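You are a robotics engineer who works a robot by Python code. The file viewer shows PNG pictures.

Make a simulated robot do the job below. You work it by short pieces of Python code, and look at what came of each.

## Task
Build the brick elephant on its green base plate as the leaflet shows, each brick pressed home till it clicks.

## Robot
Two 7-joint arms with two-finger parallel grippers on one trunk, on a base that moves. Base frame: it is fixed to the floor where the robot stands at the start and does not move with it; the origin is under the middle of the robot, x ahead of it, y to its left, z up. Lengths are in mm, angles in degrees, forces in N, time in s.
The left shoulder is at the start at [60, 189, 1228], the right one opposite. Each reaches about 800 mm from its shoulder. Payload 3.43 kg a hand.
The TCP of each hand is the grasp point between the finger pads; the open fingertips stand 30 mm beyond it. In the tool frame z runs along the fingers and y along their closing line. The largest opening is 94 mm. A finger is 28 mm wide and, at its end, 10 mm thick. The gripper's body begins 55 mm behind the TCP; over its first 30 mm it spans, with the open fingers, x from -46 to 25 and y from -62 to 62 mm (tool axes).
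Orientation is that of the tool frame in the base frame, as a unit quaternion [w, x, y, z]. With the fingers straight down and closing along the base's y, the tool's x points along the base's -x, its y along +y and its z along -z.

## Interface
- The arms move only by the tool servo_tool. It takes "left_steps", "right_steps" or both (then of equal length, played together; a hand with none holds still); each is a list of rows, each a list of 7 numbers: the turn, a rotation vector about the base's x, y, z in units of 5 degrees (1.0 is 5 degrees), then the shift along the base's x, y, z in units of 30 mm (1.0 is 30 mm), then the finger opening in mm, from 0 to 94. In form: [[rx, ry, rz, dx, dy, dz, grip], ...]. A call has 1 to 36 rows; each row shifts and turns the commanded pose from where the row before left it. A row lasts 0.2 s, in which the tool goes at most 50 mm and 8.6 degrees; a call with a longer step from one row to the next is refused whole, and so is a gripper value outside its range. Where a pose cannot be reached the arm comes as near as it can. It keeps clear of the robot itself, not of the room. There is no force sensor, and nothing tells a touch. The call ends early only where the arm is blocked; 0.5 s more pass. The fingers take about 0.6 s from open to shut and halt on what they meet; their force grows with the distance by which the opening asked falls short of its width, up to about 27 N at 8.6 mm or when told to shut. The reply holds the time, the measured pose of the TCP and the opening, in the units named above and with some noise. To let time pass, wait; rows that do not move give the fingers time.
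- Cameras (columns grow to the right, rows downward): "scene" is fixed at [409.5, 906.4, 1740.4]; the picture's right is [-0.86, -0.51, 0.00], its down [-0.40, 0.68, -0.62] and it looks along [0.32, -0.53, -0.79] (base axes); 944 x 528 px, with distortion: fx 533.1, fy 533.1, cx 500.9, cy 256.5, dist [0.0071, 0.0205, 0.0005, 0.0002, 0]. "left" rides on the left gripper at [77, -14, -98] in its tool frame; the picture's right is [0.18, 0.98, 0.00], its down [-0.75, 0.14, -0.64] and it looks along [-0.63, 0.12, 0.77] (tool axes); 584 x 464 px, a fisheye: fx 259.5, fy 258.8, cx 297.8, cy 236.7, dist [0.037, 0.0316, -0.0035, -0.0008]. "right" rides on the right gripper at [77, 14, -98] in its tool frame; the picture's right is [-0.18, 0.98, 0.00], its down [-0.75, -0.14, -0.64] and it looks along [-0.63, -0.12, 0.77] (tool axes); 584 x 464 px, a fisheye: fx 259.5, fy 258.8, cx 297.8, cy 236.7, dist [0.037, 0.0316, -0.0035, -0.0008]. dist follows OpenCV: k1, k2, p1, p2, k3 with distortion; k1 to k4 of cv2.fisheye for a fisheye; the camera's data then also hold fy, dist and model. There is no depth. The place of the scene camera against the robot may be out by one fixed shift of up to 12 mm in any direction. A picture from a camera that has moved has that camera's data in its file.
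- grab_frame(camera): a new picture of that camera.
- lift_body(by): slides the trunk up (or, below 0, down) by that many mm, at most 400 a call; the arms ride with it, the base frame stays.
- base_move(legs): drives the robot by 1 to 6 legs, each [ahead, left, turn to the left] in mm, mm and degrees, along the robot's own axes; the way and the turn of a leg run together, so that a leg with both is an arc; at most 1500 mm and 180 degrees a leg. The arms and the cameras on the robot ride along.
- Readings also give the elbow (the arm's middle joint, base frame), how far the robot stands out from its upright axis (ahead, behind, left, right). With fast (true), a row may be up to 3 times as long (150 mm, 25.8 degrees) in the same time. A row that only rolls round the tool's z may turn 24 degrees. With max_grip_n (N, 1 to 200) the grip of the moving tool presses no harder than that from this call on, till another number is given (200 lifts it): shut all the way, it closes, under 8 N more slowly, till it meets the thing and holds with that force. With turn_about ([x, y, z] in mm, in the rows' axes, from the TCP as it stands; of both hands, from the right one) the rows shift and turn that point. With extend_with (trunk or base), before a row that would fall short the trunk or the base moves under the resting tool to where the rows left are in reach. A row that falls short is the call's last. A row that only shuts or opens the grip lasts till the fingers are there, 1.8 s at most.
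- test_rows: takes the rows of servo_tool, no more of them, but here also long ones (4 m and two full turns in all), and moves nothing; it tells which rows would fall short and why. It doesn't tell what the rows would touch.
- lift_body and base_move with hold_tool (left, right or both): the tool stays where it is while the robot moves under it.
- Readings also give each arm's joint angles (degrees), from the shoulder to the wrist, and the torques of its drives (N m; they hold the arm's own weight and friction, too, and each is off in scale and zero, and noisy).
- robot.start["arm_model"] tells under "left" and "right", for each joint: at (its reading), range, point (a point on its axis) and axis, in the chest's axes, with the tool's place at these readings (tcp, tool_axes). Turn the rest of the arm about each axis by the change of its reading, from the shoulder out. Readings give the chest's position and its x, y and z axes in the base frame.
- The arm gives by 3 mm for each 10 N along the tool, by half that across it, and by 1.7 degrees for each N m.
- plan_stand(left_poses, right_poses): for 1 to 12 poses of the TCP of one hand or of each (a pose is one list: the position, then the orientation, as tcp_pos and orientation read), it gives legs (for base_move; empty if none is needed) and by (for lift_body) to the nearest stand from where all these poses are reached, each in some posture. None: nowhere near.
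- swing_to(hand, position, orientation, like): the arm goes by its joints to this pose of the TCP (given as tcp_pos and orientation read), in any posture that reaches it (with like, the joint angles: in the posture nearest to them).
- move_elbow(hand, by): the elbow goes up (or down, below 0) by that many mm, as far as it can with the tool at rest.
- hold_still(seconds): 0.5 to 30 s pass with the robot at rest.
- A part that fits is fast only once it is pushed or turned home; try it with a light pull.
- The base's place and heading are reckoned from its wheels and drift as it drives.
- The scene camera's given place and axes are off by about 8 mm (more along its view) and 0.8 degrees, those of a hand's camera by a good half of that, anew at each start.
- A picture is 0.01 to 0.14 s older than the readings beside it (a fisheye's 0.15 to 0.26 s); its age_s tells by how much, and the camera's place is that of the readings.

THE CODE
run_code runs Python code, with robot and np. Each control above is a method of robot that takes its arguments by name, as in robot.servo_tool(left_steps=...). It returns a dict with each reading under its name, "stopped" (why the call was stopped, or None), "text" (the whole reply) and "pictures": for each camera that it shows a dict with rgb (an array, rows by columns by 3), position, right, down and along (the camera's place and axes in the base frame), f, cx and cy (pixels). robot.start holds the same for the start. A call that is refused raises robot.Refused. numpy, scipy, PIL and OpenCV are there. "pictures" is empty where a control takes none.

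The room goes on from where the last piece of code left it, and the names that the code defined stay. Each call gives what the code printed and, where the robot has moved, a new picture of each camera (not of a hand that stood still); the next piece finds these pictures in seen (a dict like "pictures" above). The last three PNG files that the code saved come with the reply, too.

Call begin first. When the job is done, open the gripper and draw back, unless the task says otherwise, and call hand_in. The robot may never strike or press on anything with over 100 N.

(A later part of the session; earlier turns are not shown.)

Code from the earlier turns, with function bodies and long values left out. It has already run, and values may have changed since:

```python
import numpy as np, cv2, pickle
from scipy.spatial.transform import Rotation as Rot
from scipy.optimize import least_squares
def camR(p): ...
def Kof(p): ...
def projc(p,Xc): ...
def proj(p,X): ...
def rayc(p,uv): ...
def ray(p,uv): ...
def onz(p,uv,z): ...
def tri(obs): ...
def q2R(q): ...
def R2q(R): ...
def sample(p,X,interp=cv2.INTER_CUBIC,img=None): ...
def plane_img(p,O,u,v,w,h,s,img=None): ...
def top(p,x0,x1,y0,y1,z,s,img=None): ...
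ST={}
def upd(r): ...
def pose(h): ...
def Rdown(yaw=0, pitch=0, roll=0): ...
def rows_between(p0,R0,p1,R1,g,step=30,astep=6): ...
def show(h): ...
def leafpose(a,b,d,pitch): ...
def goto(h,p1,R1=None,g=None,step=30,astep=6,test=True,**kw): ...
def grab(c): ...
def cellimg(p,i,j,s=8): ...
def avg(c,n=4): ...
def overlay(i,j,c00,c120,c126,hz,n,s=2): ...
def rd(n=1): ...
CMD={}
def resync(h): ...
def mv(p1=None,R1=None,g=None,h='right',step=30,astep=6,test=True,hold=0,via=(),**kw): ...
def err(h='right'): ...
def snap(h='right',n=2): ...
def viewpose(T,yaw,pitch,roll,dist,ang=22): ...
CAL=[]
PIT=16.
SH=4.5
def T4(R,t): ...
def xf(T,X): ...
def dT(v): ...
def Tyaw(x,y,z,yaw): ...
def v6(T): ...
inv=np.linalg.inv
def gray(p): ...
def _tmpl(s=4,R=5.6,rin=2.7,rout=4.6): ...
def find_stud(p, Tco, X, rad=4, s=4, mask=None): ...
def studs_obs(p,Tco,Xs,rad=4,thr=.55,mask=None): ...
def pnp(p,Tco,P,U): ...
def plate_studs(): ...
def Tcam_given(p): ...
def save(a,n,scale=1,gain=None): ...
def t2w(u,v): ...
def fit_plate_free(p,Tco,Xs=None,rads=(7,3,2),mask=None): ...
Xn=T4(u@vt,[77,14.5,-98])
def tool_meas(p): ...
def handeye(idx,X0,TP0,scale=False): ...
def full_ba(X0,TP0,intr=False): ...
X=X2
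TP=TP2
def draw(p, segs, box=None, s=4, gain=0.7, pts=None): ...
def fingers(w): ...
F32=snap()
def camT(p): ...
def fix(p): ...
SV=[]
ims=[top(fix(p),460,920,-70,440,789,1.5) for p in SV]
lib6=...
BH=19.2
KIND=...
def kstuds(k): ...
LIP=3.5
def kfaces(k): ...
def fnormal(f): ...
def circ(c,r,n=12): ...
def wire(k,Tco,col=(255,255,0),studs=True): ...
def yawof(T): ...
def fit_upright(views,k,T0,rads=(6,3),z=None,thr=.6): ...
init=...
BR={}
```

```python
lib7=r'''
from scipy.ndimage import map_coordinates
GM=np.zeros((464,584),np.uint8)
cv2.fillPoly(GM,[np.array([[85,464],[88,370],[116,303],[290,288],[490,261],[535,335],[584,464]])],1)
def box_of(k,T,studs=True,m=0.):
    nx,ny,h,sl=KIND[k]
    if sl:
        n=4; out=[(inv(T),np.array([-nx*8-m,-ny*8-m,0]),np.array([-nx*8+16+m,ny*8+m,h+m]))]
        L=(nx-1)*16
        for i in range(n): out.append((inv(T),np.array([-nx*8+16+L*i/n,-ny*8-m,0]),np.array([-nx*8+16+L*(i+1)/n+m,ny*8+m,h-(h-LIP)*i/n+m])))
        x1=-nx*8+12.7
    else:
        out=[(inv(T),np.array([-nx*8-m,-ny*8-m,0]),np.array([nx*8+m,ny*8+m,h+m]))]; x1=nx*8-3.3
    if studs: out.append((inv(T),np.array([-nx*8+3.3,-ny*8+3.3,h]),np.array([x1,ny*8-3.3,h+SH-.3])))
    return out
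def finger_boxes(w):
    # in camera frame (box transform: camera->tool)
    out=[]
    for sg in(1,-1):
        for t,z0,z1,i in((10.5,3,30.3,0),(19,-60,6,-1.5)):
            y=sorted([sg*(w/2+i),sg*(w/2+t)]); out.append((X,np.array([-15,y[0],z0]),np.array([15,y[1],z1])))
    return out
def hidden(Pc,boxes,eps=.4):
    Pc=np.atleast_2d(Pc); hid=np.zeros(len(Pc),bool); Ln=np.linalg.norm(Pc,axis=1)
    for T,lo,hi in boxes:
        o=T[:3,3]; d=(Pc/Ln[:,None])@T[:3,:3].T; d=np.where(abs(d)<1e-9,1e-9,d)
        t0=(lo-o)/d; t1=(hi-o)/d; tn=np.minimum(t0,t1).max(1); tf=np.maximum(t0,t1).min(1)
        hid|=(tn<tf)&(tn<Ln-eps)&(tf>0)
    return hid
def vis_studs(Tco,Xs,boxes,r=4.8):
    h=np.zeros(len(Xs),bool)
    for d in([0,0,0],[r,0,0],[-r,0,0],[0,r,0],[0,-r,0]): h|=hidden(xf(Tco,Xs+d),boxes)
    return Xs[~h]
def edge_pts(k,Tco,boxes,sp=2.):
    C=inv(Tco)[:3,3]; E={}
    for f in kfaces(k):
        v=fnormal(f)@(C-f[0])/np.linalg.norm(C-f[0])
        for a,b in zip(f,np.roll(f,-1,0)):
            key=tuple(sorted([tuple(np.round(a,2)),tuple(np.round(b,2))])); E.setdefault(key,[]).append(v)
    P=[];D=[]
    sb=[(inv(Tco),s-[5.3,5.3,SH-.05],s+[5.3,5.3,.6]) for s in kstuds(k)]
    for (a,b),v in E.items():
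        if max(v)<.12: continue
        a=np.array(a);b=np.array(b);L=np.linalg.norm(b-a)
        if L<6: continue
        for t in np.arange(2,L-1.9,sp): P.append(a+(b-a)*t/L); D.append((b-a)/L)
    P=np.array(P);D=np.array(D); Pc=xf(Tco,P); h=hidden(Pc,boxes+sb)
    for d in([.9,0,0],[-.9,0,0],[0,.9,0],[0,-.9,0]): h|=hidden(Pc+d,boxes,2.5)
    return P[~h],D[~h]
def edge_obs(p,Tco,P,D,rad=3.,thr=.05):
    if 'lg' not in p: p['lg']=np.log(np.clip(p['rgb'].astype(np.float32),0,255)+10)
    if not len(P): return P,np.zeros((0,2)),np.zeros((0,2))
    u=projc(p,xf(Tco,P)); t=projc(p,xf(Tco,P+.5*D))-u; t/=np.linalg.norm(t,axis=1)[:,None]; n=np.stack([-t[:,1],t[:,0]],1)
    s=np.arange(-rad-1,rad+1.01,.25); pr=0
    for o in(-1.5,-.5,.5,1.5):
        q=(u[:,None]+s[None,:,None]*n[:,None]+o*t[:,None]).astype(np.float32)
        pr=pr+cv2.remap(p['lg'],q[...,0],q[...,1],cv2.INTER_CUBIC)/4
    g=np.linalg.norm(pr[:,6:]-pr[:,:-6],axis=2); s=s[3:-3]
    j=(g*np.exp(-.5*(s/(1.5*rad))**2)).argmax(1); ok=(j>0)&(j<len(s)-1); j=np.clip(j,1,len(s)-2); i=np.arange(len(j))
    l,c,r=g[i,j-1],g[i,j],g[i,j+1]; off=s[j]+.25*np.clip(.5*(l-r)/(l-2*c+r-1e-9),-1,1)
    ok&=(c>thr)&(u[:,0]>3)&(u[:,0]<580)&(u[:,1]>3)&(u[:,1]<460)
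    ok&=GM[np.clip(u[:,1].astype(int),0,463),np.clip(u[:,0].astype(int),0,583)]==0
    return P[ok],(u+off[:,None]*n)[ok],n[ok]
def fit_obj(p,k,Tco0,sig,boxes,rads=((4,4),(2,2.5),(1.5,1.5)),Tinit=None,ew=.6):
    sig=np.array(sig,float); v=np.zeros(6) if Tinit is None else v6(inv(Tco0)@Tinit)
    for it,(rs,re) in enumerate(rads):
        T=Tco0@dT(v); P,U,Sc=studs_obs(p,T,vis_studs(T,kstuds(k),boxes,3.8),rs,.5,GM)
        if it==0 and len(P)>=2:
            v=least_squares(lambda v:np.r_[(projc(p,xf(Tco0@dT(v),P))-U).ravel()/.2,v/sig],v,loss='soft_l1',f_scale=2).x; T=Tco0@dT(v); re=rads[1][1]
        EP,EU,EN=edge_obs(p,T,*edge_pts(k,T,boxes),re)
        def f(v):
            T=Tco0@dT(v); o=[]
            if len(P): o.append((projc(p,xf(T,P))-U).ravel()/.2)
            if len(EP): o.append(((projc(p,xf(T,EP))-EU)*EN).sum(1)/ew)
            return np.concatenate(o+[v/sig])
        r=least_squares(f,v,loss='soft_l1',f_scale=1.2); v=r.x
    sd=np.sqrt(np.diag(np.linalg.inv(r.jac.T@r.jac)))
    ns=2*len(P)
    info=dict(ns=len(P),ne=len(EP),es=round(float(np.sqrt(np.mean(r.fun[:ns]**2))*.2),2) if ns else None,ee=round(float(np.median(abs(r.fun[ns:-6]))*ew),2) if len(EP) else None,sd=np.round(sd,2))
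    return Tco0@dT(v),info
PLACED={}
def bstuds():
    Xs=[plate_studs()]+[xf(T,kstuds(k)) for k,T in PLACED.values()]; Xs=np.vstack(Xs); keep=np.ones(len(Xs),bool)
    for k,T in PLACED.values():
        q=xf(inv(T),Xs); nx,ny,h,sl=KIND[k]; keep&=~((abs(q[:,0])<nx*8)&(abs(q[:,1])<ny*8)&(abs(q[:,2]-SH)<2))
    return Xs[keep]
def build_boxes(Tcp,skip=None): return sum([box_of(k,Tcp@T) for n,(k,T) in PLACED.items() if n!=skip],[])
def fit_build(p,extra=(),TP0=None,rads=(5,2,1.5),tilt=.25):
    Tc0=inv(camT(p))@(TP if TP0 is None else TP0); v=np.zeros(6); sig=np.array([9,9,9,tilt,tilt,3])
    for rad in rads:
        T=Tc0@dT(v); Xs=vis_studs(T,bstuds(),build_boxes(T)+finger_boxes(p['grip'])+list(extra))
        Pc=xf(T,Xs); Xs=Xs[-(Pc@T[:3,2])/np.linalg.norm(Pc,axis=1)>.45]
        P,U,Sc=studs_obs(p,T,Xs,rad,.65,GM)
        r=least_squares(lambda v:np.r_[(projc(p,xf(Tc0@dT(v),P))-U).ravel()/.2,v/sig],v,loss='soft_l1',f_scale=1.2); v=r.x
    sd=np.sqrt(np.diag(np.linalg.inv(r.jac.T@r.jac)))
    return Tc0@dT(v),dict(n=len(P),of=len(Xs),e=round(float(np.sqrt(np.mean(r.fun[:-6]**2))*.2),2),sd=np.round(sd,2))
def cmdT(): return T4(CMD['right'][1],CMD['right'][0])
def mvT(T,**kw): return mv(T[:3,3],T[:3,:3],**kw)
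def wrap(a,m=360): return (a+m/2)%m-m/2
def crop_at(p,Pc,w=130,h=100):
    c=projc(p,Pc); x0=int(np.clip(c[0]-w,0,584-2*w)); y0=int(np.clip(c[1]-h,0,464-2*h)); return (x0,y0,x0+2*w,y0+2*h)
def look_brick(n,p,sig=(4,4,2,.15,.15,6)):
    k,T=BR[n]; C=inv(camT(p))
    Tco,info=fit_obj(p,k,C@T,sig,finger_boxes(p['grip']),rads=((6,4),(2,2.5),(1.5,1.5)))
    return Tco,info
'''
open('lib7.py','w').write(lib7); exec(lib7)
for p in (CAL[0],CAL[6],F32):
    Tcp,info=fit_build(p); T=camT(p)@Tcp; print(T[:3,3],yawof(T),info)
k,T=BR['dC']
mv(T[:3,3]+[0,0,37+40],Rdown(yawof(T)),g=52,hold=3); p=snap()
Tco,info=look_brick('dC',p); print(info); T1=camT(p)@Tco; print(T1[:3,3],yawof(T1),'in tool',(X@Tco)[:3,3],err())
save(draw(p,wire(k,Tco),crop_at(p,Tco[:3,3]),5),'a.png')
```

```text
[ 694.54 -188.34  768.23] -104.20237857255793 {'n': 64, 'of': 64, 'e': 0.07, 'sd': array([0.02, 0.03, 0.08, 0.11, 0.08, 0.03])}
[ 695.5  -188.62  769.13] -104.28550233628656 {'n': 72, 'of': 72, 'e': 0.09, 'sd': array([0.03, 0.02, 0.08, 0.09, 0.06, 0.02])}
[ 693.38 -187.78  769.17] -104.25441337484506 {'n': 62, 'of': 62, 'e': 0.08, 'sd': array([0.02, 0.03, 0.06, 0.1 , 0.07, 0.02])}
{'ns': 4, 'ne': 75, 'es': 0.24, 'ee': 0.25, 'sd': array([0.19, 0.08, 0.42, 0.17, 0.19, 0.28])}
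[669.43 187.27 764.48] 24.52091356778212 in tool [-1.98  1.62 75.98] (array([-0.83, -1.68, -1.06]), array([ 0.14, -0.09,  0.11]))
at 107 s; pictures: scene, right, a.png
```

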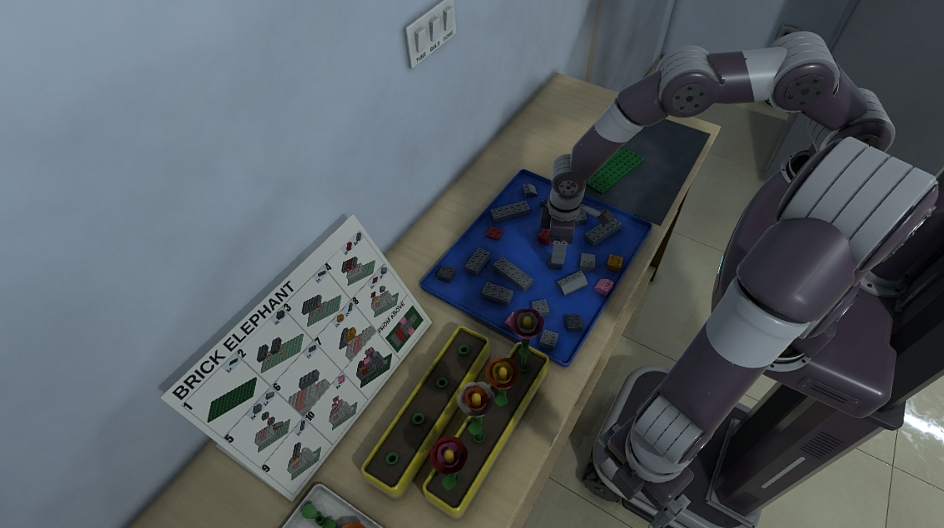

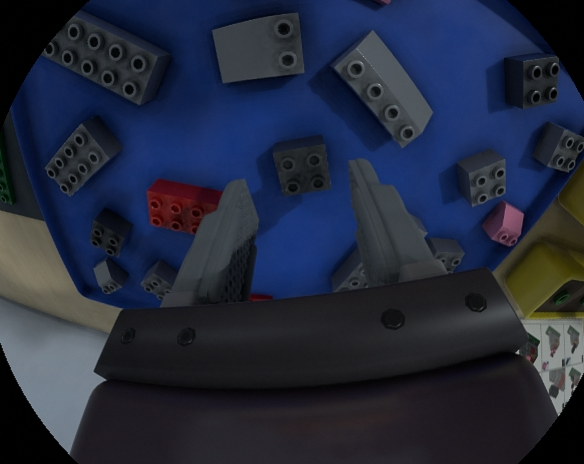

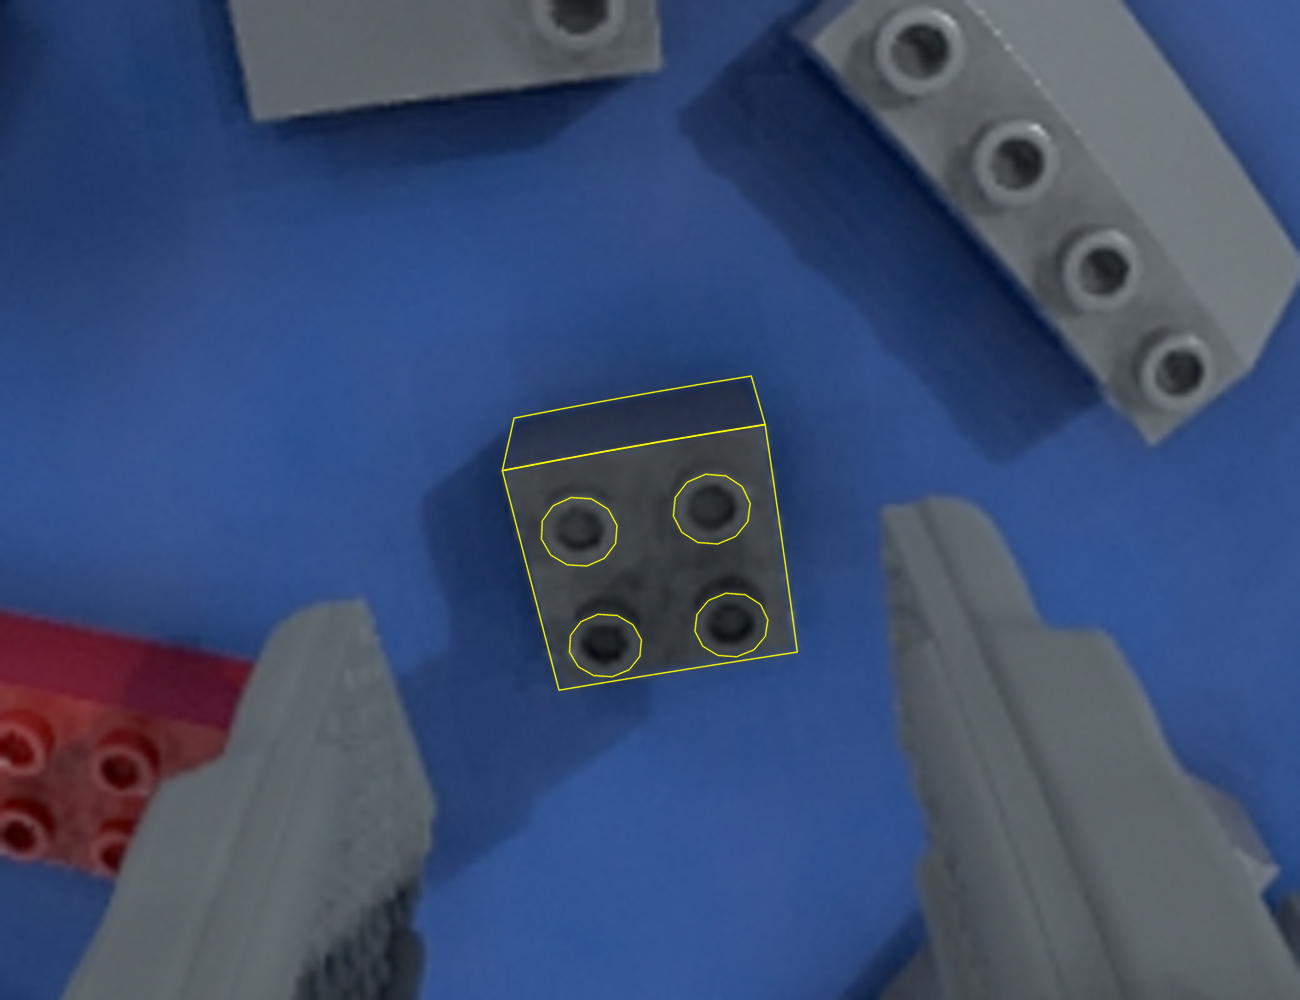

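```python
lib8=r'''
FL=np.diag([-1.,1,-1,1])
def Gpose(rel=0,x=0,y=0,z=37):
    # brick pose in tool frame; rel = brick yaw minus tool yaw
    G=FL@Tyaw(0,0,0,rel); G[:3,3]=[x,y,z]; return G
def upright(T):
    e=yawof(T@FL); return T4(Rdown(e),T[:3,3])
def rel6(Ttool_obj,G):
    D=Ttool_obj@inv(G); return np.r_[Ttool_obj[:3,3]-G[:3,3],v6(D)[3:]]
HELD={}
def held_fit(p,sig=(2,.5,1.5,.7,.7,.7),extra=(),G=None):
    k=HELD['k']; G=HELD['G'] if G is None else G
    return fit_obj(p,k,inv(X)@G,sig,finger_boxes(p['grip'])+list(extra),rads=((3,3),(2,2),(1.5,1.5)))
'''
open('lib8.py','w').write(lib8); exec(lib8)
G=Gpose()
mvT(upright(cmdT()@X@Tco@inv(G)),g=46,step=15,hold=3); p=snap()
Tco,info=fit_obj(p,k,inv(X)@G,(3,3,2,.3,.3,3),finger_boxes(p['grip'])); print(info,rel6(X@Tco,G),err())
i1=draw(p,wire(k,Tco),crop_at(p,Tco[:3,3],80,70),5)
d=rel6(X@Tco,G)
if np.abs(d[:3]).max()<2.5:
    mvT(upright(cmdT()@X@Tco@inv(G)),hold=2)
    mv(g=0,hold=4); p=snap(); HELD.update(k=k,G=G,n='dC')
    Tco,info=held_fit(p); print(p['grip'],info,rel6(X@Tco,G))
    mv(CMD['right'][0]+[0,0,60],step=20,hold=3); p=snap()
    Tco,info=held_fit(p); print(p['grip'],info,rel6(X@Tco,G))
    i2=draw(p,wire(k,Tco),crop_at(p,Tco[:3,3],80,70),5)
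    save(np.hstack([i1,i2]),'a.png')
```

```text
{'ns': 4, 'ne': 75, 'es': 0.22, 'ee': 0.16, 'sd': array([0.17, 0.16, 0.27, 0.44, 0.31, 0.26])} [-1.47 -1.13  0.67  0.77 -0.77  0.89] (array([-2.29, -1.14,  1.51]), array([0.  , 0.  , 0.41]))
30.7 {'ns': 4, 'ne': 47, 'es': 0.63, 'ee': 0.33, 'sd': array([0.19, 0.18, 0.36, 0.56, 0.38, 0.41])} [-0.64 -0.35  0.97  0.52  0.06  0.17]
30.7 {'ns': 3, 'ne': 35, 'es': 0.72, 'ee': 0.2, 'sd': array([0.26, 0.17, 0.51, 0.49, 0.35, 0.41])} [-1.24 -0.26  2.29  0.03  0.56 -0.08]
at 112 s; pictures: scene, right, a.png
```

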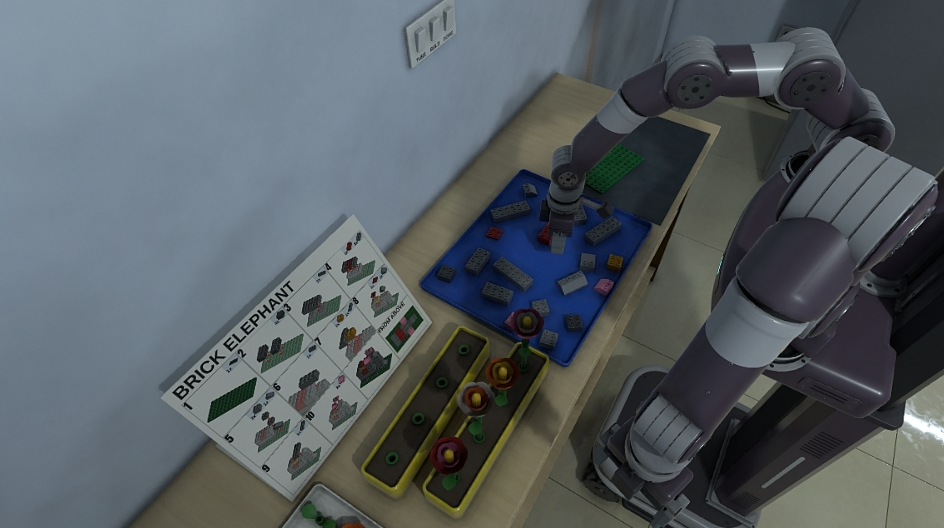

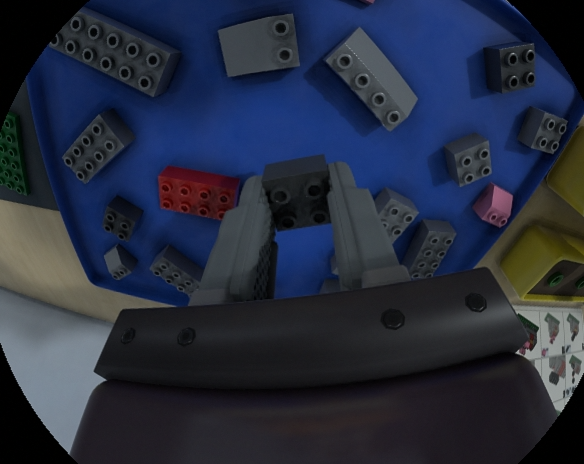

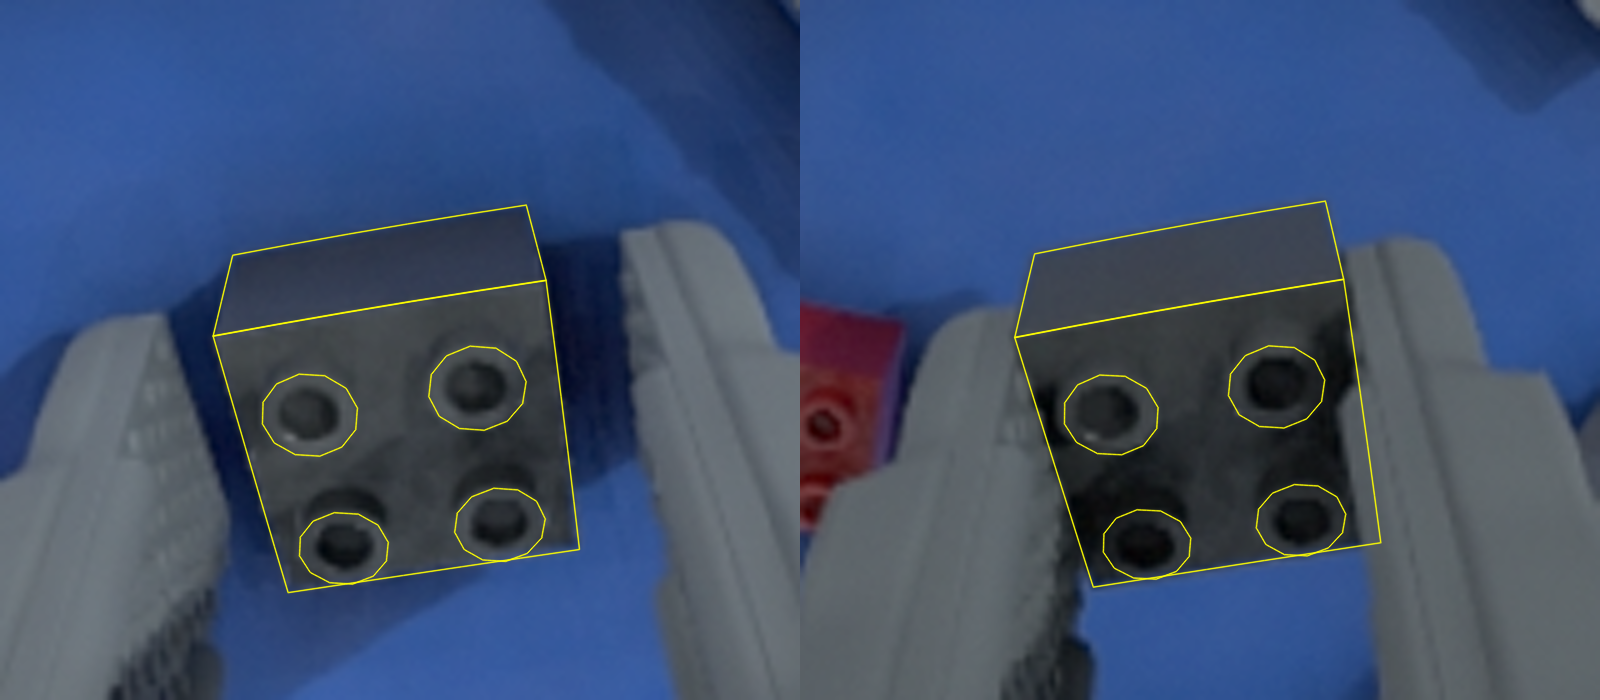

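```python
lib9=r'''
def hp(a,s=4): return a-cv2.GaussianBlur(a,(0,0),1.3*s)
def _tm2():
    t=_tmpl(R=9); t=hp(t); c=t.shape[0]//2; n=int(5.2*4); t=t[c-n:c+n+1,c-n:c+n+1].copy()
    a,b=np.meshgrid(np.arange(-n,n+1)/4,np.arange(-n,n+1)/4); t*=np.clip((5.3-np.hypot(a,b))/.8,0,1); return t.astype(np.float32)
TM=_tm2()
def find_stud(p,Tco,X,rad=4,s=4,mask=None):
    pad=8; n=TM.shape[0]//2+int(rad*s)+pad; a,b=np.meshgrid(np.arange(-n,n+1)/s,np.arange(-n,n+1)/s)
    G=np.stack([X[0]+a,X[1]+b,X[2]+0*a],-1); uv=projc(p,xf(Tco,G)).astype(np.float32)
    c=uv[n,n]
    if not(8<c[0]<576 and 8<c[1]<456) or np.hypot(c[0]-297.8,c[1]-236.7)>285: return None,0
    if mask is not None and mask[int(c[1]),int(c[0])]: return None,0
    pa=hp(cv2.remap(gray(p),uv[...,0],uv[...,1],cv2.INTER_CUBIC))[pad:-pad,pad:-pad]
    m=cv2.matchTemplate(pa,TM,cv2.TM_CCOEFF_NORMED)
    j,i=np.unravel_index(m.argmax(),m.shape)
    if i in(0,m.shape[1]-1) or j in(0,m.shape[0]-1): return None,0
    f=lambda l,c,r:.5*(l-r)/(l-2*c+r-1e-9)
    k=m.shape[0]//2
    return np.array([X[0]+(i+f(*m[j,i-1:i+2])-k)/s,X[1]+(j+f(*m[j-1:j+2,i])-k)/s,X[2]]),float(m[j,i])
def target(c0,r0,nc,nr,z,yaw): return Tyaw((c0+nc/2-6)*16,(r0+nr/2-3)*16,z,yaw)
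def measure(Tt,n=3,G=None,show=None):
    global TP
    p=snap(n=n); G=HELD['G'] if G is None else G; k=HELD['k']; Tcb=inv(X)@G
    Tcp,info=fit_build(p,box_of(k,Tcb,m=1.))
    if info['n']>=8: TP=camT(p)@Tcp
    Tpb=inv(Tcp)@Tcb
    d=np.r_[Tpb[:3,3]-Tt[:3,3],v6(Tpb@inv(Tt))[3:]]
    print('  brick-target (plate axes)',d,'studs',info['n'],info['e'],'| err',err()[0],'grip',p['grip'])
    if show: save(draw(p,wire(k,Tcb)+[(xf(Tcp,circ(s,4.6)),(0,255,255)) for s in vis_studs(Tcp,bstuds(),build_boxes(Tcp)+box_of(k,Tcb)+finger_boxes(p['grip']))],crop_at(p,Tcb[:3,3],120,90),5,.6),show)
    return p,Tcp,d
def servo_to(Tcp,Tt,dz,G=None,**kw):
    G=HELD['G'] if G is None else G
    return mvT(cmdT()@X@Tcp@Tyaw(0,0,dz,0)@Tt@inv(G),**kw)
'''
open('lib9.py','w').write(lib9); exec(lib9)
for q in (CAL[0],CAL[6],F32):
    Tcp,info=fit_build(q); T=camT(q)@Tcp; print(T[:3,3],yawof(T),info)
p=snap(n=4); Tco,info=held_fit(p,sig=(2,.5,.5,.4,.4,.4),G=Gpose(z=37.5)); print(info,rel6(X@Tco,Gpose()))
HELD['G']=X@Tco
Tt=target(1,3,2,2,0,90)
Tg=TP@Tyaw(0,0,25,0)@Tt@inv(HELD['G'])
mv(Tg[:3,3]+[0,0,40],Tg[:3,:3]); mvT(Tg,hold=3)
p,Tcp,d=measure(Tt)
servo_to(Tcp,Tt,12,hold=3)
p,Tcp,d=measure(Tt,show='a.png')
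Tco,info=held_fit(p,sig=(2,.5,.5,.4,.4,.4),G=Gpose(z=37.5)); print(info,rel6(X@Tco,Gpose()))
Tco,info=held_fit(p,G=Gpose(z=37.5)); print(info,rel6(X@Tco,Gpose()))
```

```text
[ 694.56 -188.39  768.15] -104.17586495183933 {'n': 65, 'of': 65, 'e': 0.07, 'sd': array([0.02, 0.03, 0.08, 0.11, 0.08, 0.03])}
[ 695.54 -188.65  768.92] -104.28043938316718 {'n': 72, 'of': 72, 'e': 0.09, 'sd': array([0.03, 0.02, 0.08, 0.09, 0.06, 0.02])}
[ 693.42 -187.81  769.01] -104.21865219437825 {'n': 62, 'of': 62, 'e': 0.07, 'sd': array([0.02, 0.03, 0.06, 0.1 , 0.06, 0.02])}
{'ns': 4, 'ne': 43, 'es': 0.43, 'ee': 0.14, 'sd': array([0.18, 0.12, 0.3 , 0.29, 0.31, 0.24])} [-0.98 -0.25  1.69  0.01  0.32 -0.17]
  brick-target (plate axes) [ 2.2  -0.03 25.99  0.29 -0.09  0.13] studs 57 0.08 | err [ 0.03 -2.24  0.83] grip 30.7
  brick-target (plate axes) [-0.18 -0.77 11.4   0.16 -0.06  0.11] studs 55 0.09 | err [-0.97 -1.49  0.01] grip 30.7
{'ns': 4, 'ne': 46, 'es': 0.59, 'ee': 0.3, 'sd': array([0.18, 0.12, 0.32, 0.32, 0.39, 0.25])} [-0.29 -0.07  0.87 -0.17  0.9  -0.11]
{'ns': 4, 'ne': 46, 'es': 0.61, 'ee': 0.28, 'sd': array([0.2 , 0.15, 0.37, 0.43, 0.39, 0.31])} [-0.31 -0.01  1.07 -0.4   1.16 -0.22]
at 117 s; pictures: scene, right, a.png
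```

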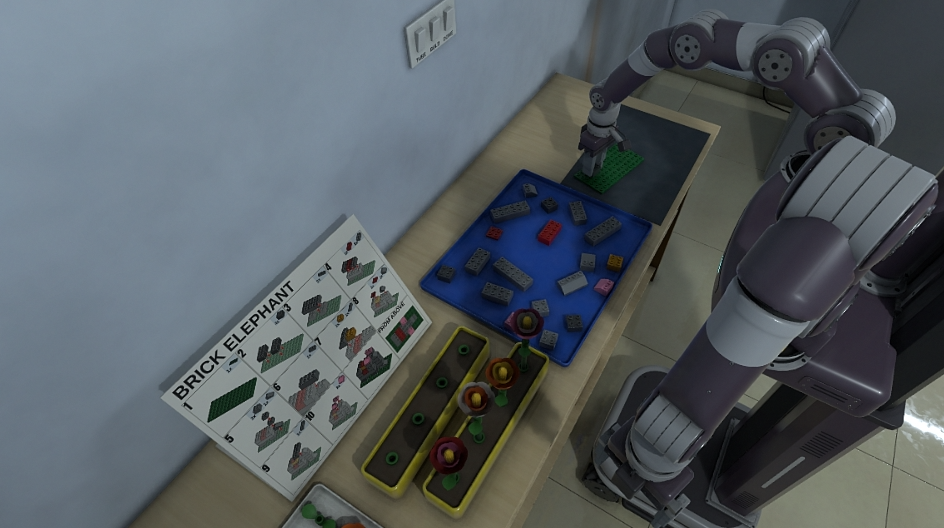

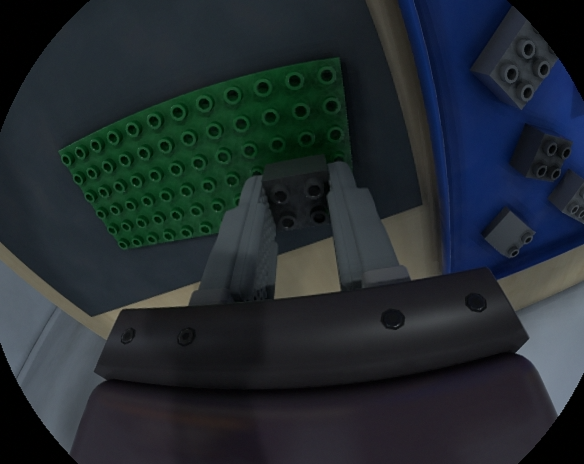

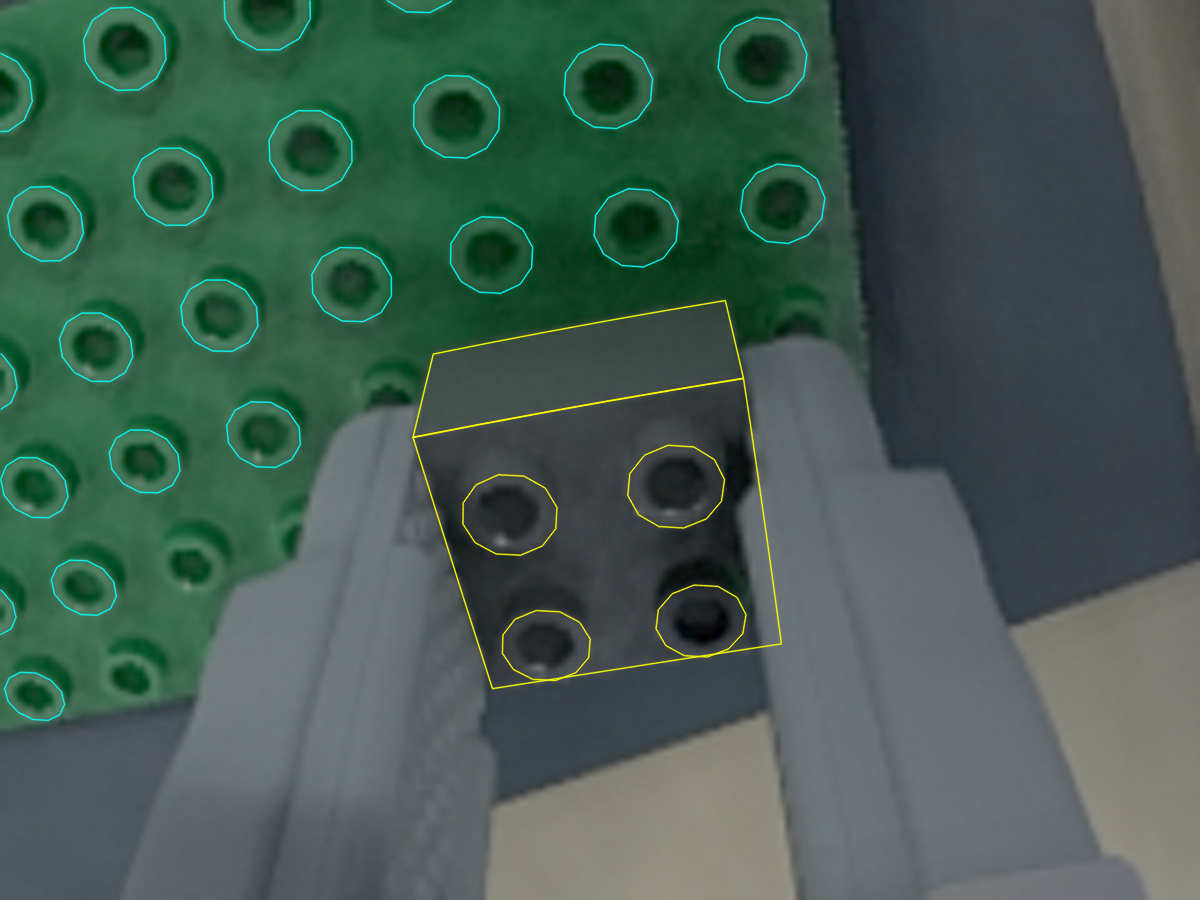

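```python
HELD['G']=Gpose(x=-.5,y=-.15,z=38)
p,Tcp,d=measure(Tt)
servo_to(Tcp,Tt,7,hold=2); p,Tcp,d=measure(Tt)
for i in range(3):
    if np.abs(d[:2]).max()<.25: break
    servo_to(Tcp,Tt,7,hold=2); p,Tcp,d=measure(Tt)
z0=CMD['right'][0][2]-d[2]
def hq(p):
    Tco,info=held_fit(p); return rel6(X@Tco,HELD['G'])
for dz in (5,3.5,2,0.5,-1):
    mv([*CMD['right'][0][:2],z0+dz],hold=2); print('cmd dz',dz); p,Tcp,d=measure(Tt); print('     in hand',hq(p),ST['right_joint torques'],TP[:3,3])
    if d[2]-dz>2.5: break
p,Tcp,d=measure(Tt,show='a.png')
```

```text
brick-target (plate axes) [-0.29 -1.25 12.08  0.48 -0.05 -0.06] studs 55 0.09 | err [-0.97 -1.49  0.01] grip 30.7
  brick-target (plate axes) [ 0.16  0.35  6.96 -0.32 -0.08 -0.06] studs 55 0.09 | err [-0.88 -2.01  0.5 ] grip 30.7
  brick-target (plate axes) [ 0.13  0.44  6.53  0.07  0.23 -0.1 ] studs 55 0.09 | err [-1.07 -2.75  0.16] grip 30.7
  brick-target (plate axes) [-0.19 -0.22  8.14  0.13  0.26 -0.06] studs 55 0.1 | err [-0.85 -2.42  1.59] grip 30.6
cmd dz 5
  brick-target (plate axes) [-0.19  0.01  4.12  0.25 -0.16 -0.04] studs 55 0.08 | err [-0.65 -2.92  0.12] grip 30.6
     in hand [ 0.21  0.11 -0.13 -0.26  0.96 -0.18] [-0.96, -15.6, -8.79, -4.14, 0.07, 0.07, 0.05] [ 693.67 -188.79  768.78]
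cmd dz 3.5
  brick-target (plate axes) [-0.19 -0.48  3.29  0.3  -0.13 -0.04] studs 55 0.09 | err [-1.25 -2.02  1.32] grip 30.6
     in hand [ 0.13  0.1  -0.03 -0.27  0.95 -0.22] [-0.94, -15.01, -8.03, -3.69, -0.03, 0.1, 0.07] [ 693.98 -188.56  769.33]
cmd dz 2
  brick-target (plate axes) [-0.34 -0.1   3.24  0.31 -0.16 -0.08] studs 55 0.09 | err [-0.75 -1.82  2.82] grip 30.6
     in hand [ 0.13  0.09 -0.02 -0.25  0.97 -0.17] [-2.02, -13.58, -7.06, -3.19, 0.09, 0.15, 0.06] [ 693.95 -188.43  769.33]
cmd dz 0.5
  brick-target (plate axes) [-0.36 -0.09  3.19  0.48 -0.15 -0.06] studs 55 0.09 | err [-0.75 -1.82  4.32] grip 30.6
     in hand [ 0.15  0.08 -0.04 -0.25  1.   -0.18] [-1.05, -12.55, -6.54, -3.19, 0.01, -0.34, 0.06] [ 694.24 -188.58  769.49]
  brick-target (plate axes) [-0.37 -0.09  3.2   0.48 -0.15 -0.06] studs 55 0.09 | err [-0.75 -1.82  4.32] grip 30.6
at 122 s; pictures: scene, right, a.png
```

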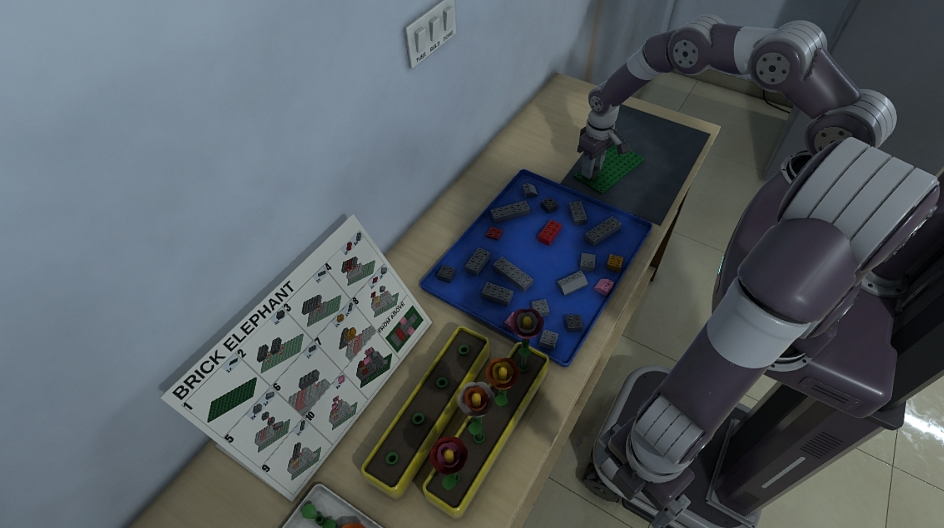

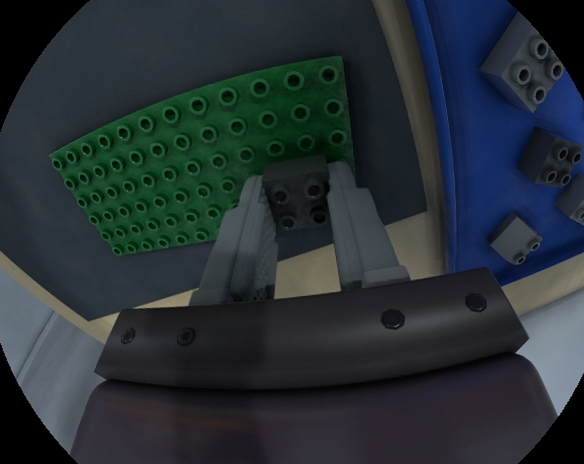

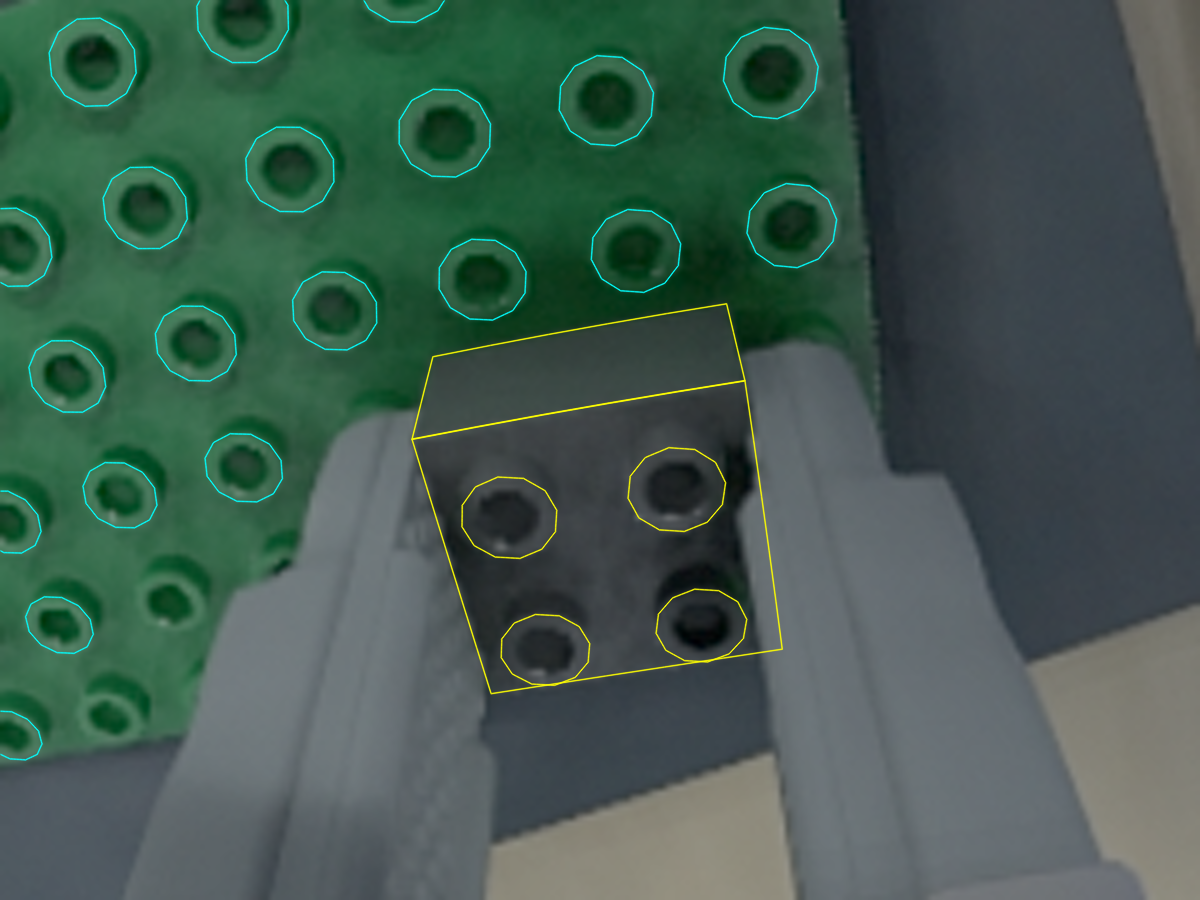

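```python
for dz in (-1,-2.5,-4,-5.5,-7,-8.5):
    mv([*CMD['right'][0][:2],z0+dz],hold=1); print('cmd dz',dz); p,Tcp,d=measure(Tt); print('     in hand',hq(p),ST['right_joint torques'],TP[:3,3])
    if d[2]<1: break
p,Tcp,d=measure(Tt,show='a.png'); print(ST['text'])
```

```text
cmd dz -1
  brick-target (plate axes) [-0.36 -0.09  3.19  0.48 -0.15 -0.06] studs 55 0.09 | err [-0.85 -1.82  5.82] grip 30.6
     in hand [ 0.13  0.1  -0.02 -0.29  0.98 -0.16] [-1.01, -10.07, -5.77, -3.31, 0.01, -0.68, 0.06] [ 694.   -188.37  768.83]
cmd dz -2.5
  brick-target (plate axes) [-0.37 -0.07  3.17  0.57 -0.15 -0.06] studs 55 0.09 | err [-0.85 -1.82  7.22] grip 30.6
     in hand [ 0.11  0.07 -0.01 -0.22  0.94 -0.18] [-1.04, -9.61, -5.4, -3.02, 0.11, -0.48, 0.03] [ 693.85 -188.37  768.77]
cmd dz -4
  brick-target (plate axes) [-0.37 -0.07  3.19  0.63 -0.15 -0.06] studs 55 0.09 | err [-0.85 -1.82  8.72] grip 30.6
     in hand [ 0.15  0.11 -0.09 -0.27  0.81 -0.18] [-1.22, -7.99, -4.26, -2.57, 0.06, -0.74, 0.07] [ 693.9  -188.37  768.79]
cmd dz -5.5
  brick-target (plate axes) [-0.37 -0.07  3.19  0.66 -0.15 -0.05] studs 55 0.09 | err [-0.75 -1.82 10.22] grip 30.6
     in hand [ 0.12  0.11 -0.02 -0.29  0.98 -0.21] [-1.28, -8.07, -3.42, -2.01, 0.1, -0.96, 0.04] [ 693.94 -188.37  768.79]
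cmd dz -7
  brick-target (plate axes) [-0.37 -0.06  3.18  0.66 -0.15 -0.04] studs 55 0.09 | err [-0.75 -1.82 11.72] grip 30.6
     in hand [ 0.12  0.1  -0.03 -0.28  0.94 -0.22] [-1.47, -5.61, -2.53, -1.82, 0.08, -1.02, 0.08] [ 693.93 -188.37  768.8 ]
cmd dz -8.5
  brick-target (plate axes) [-0.38 -0.05  3.18  0.67 -0.14 -0.04] studs 55 0.09 | err [-0.75 -1.82 13.22] grip 30.6
     in hand [ 0.18  0.09 -0.1  -0.25  0.99 -0.15] [-0.76, -5.03, -2.51, -2.08, -0.04, -1.26, 0.07] [ 693.92 -188.4   768.8 ]
  brick-target (plate axes) [-0.38 -0.05  3.18  0.67 -0.14 -0.04] studs 55 0.09 | err [-0.75 -1.82 13.22] grip 30.6
time: 125.2
left_tcp_pos: [336.4, 637.8, 1000.6]
left_orientation: [0.002, -0.573, 0.82, 0.001]
left_gripper_width: 94.0
left_joint angles: [72.8, 1.1, 43.0, 112.1, -0.4, 23.5, -2.7]
left_joint torques: [1.32, -7.78, -6.13, -0.93, -0.04, -0.09, -0.12]
left_elbow: [300.5, 499.6, 1442.1]
right_tcp_pos: [725.0, -129.5, 810.5]
right_orientation: [0.005, 0.123, 0.992, -0.002]
right_gripper_width: 30.6
right_joint angles: [15.0, 64.4, 28.8, 52.5, 0.0, 33.8, -0.5]
right_joint torques: [-0.76, -5.03, -2.51, -2.08, -0.04, -1.26, 0.07]
right_elbow: [547.5, -87.4, 1220.2]
right joints allow a turn about the tool's z of: [170.0, -170.0]
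trunk travel left (down, up): [-762.0, 228.0]
robot x, y, heading: [199.4, 181.0, 0.4]
stands out: [572.0, 230.0, 508.0, 364.0]
chest position: [196.9, 183.3, 1191.3]
chest axes: [[1.0, 0.0043, 0.0024], [-0.0043, 1.0, -0.0023], [-0.0024, 0.0023, 1.0]]
at 125 s; pictures: scene, a.png
```

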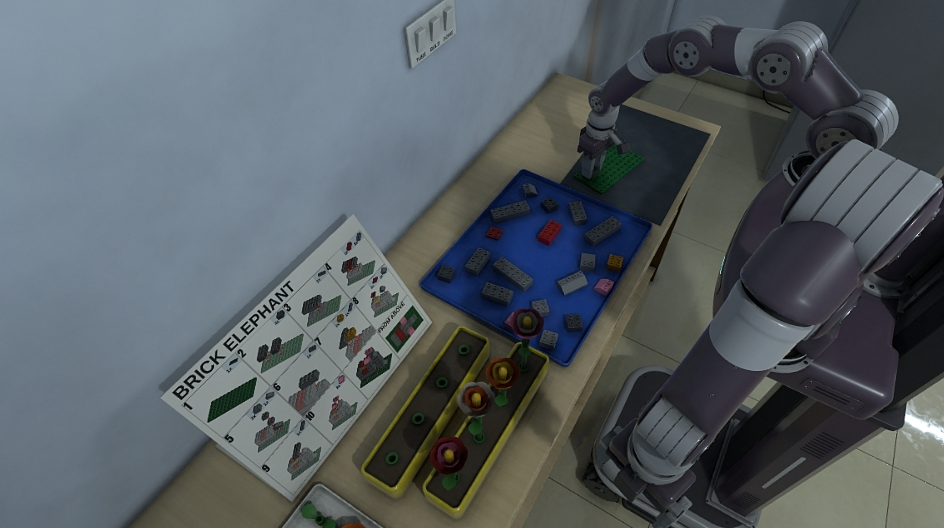

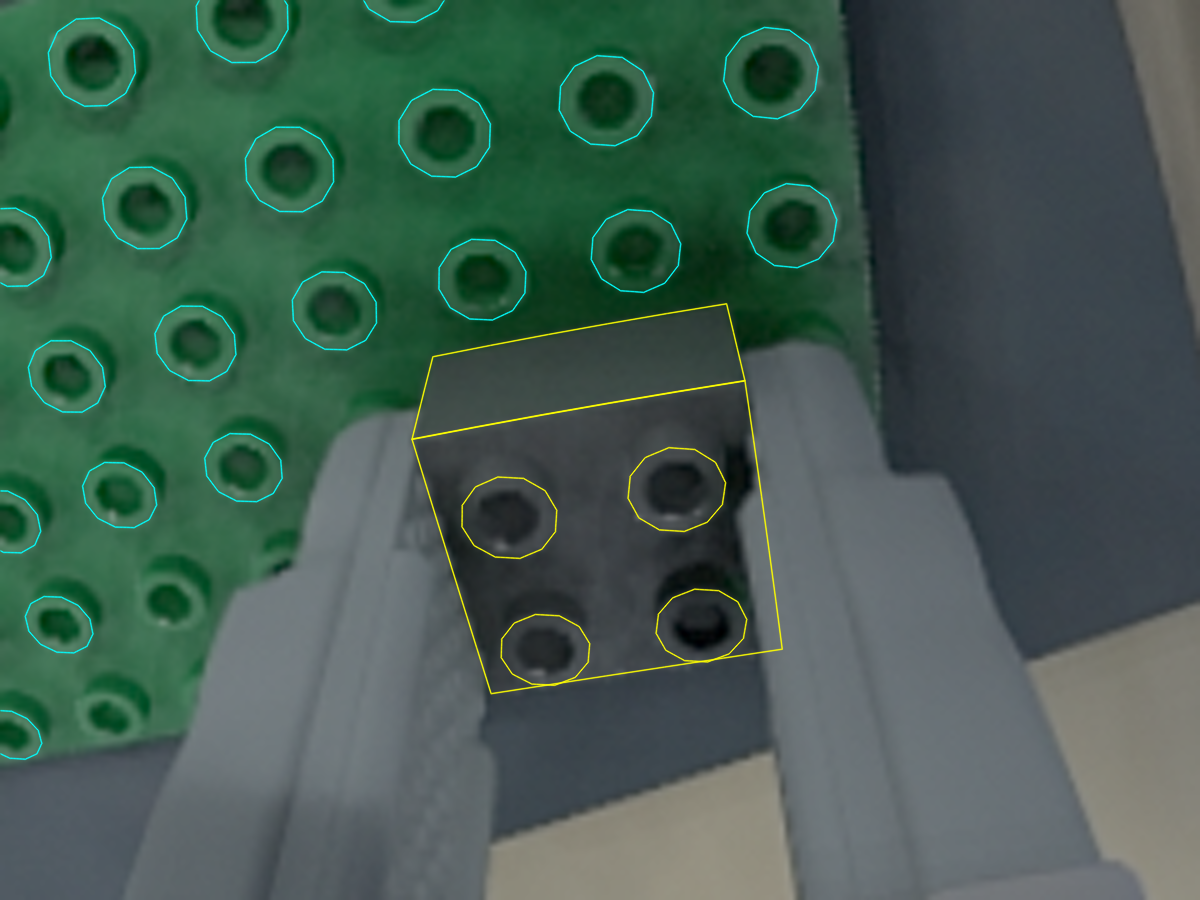

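```python
lib10=r'''
AM=robot.start['arm_model']
def fk(h,q):
    m=AM[h]; T=np.eye(4); P=[];A=[]
    for i in range(7):
        pt=np.array(m['point'][i],float); ax=np.array(m['axis'][i],float); ax/=np.linalg.norm(ax)
        P.append(xf(T,pt)); A.append(T[:3,:3]@ax)
        R=Rot.from_rotvec(ax*np.radians(q[i]-m['at'][i])).as_matrix(); T=T@T4(R,pt-R@pt)
    return xf(T,m['tcp']),np.array(P),np.array(A)
def tau(h='right'): return np.array(ST[h+'_joint torques'],float)
def force(t0,t=None,h='right',zoff=-38):
    # force that the tool exerts on the world (N, base axes), point contact below the TCP
    tcp,P,A=fk(h,ST[h+'_joint angles']); c=tcp+[0,0,zoff]
    J=np.cross(A,(c-P)/1000); w=1/np.array([.3,.4,.25,.2,.08,.1,.05])
    return np.linalg.lstsq(J*w[:,None],((tau(h) if t is None else t)-t0)*w,rcond=None)[0]
'''
open('lib10.py','w').write(lib10); exec(lib10)
t0=np.array([-0.96,-15.6,-8.79,-4.14,0.07,0.07,0.05])
print(force(t0))
for dz in (-10.5,-12.5,-14.5,-16.5,-18.5):
    F=force(t0)
    mv([*(CMD['right'][0][:2]-np.clip(F[:2]*.15,-.7,.7)),z0+dz],hold=1); print('cmd dz',dz); p,Tcp,d=measure(Tt); print('     in hand',hq(p),force(t0),TP[:3,3])
    if d[2]<1 or force(t0)[2]<-42: break
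p,Tcp,d=measure(Tt,show='a.png')
```

```text
[  5.56  -2.11 -26.72]
cmd dz -10.5
  brick-target (plate axes) [-0.38 -0.03  3.16  0.66 -0.12 -0.01] studs 55 0.09 | err [-0.05 -2.24 15.22] grip 30.6
     in hand [ 0.19  0.09 -0.13 -0.22  1.02 -0.16] [  4.22  -2.59 -31.13] [ 694.43 -188.46  768.79]
cmd dz -12.5
  brick-target (plate axes) [-0.38 -0.    3.12  0.76 -0.12  0.03] studs 55 0.1 | err [ 0.98 -2.73 15.52] grip 30.5
     in hand [ 0.18  0.11 -0.16 -0.27  0.98 -0.14] [  4.39  -0.95 -35.26] [ 694.62 -188.29  768.01]
cmd dz -14.5
  brick-target (plate axes) [-0.36  0.19  2.08  0.91 -0.21  0.06] studs 55 0.08 | err [ 1.54 -3.17 17.32] grip 30.5
     in hand [ 0.35  0.09 -1.34 -0.26  0.76  0.01] [  3.67   1.4  -36.29] [ 694.57 -188.91  768.28]
cmd dz -16.5
  brick-target (plate axes) [-0.37  0.32  0.95  1.04 -0.19  0.06] studs 55 0.09 | err [ 2.09 -2.96 19.02] grip 30.7
     in hand [ 0.36  0.09 -2.36 -0.2   0.66  0.13] [  2.68   0.36 -38.56] [ 694.46 -188.83  769.02]
  brick-target (plate axes) [-0.37  0.32  0.95  1.05 -0.19  0.06] studs 55 0.09 | err [ 2.09 -2.96 19.02] grip 30.7
at 127 s; pictures: scene, a.png
```

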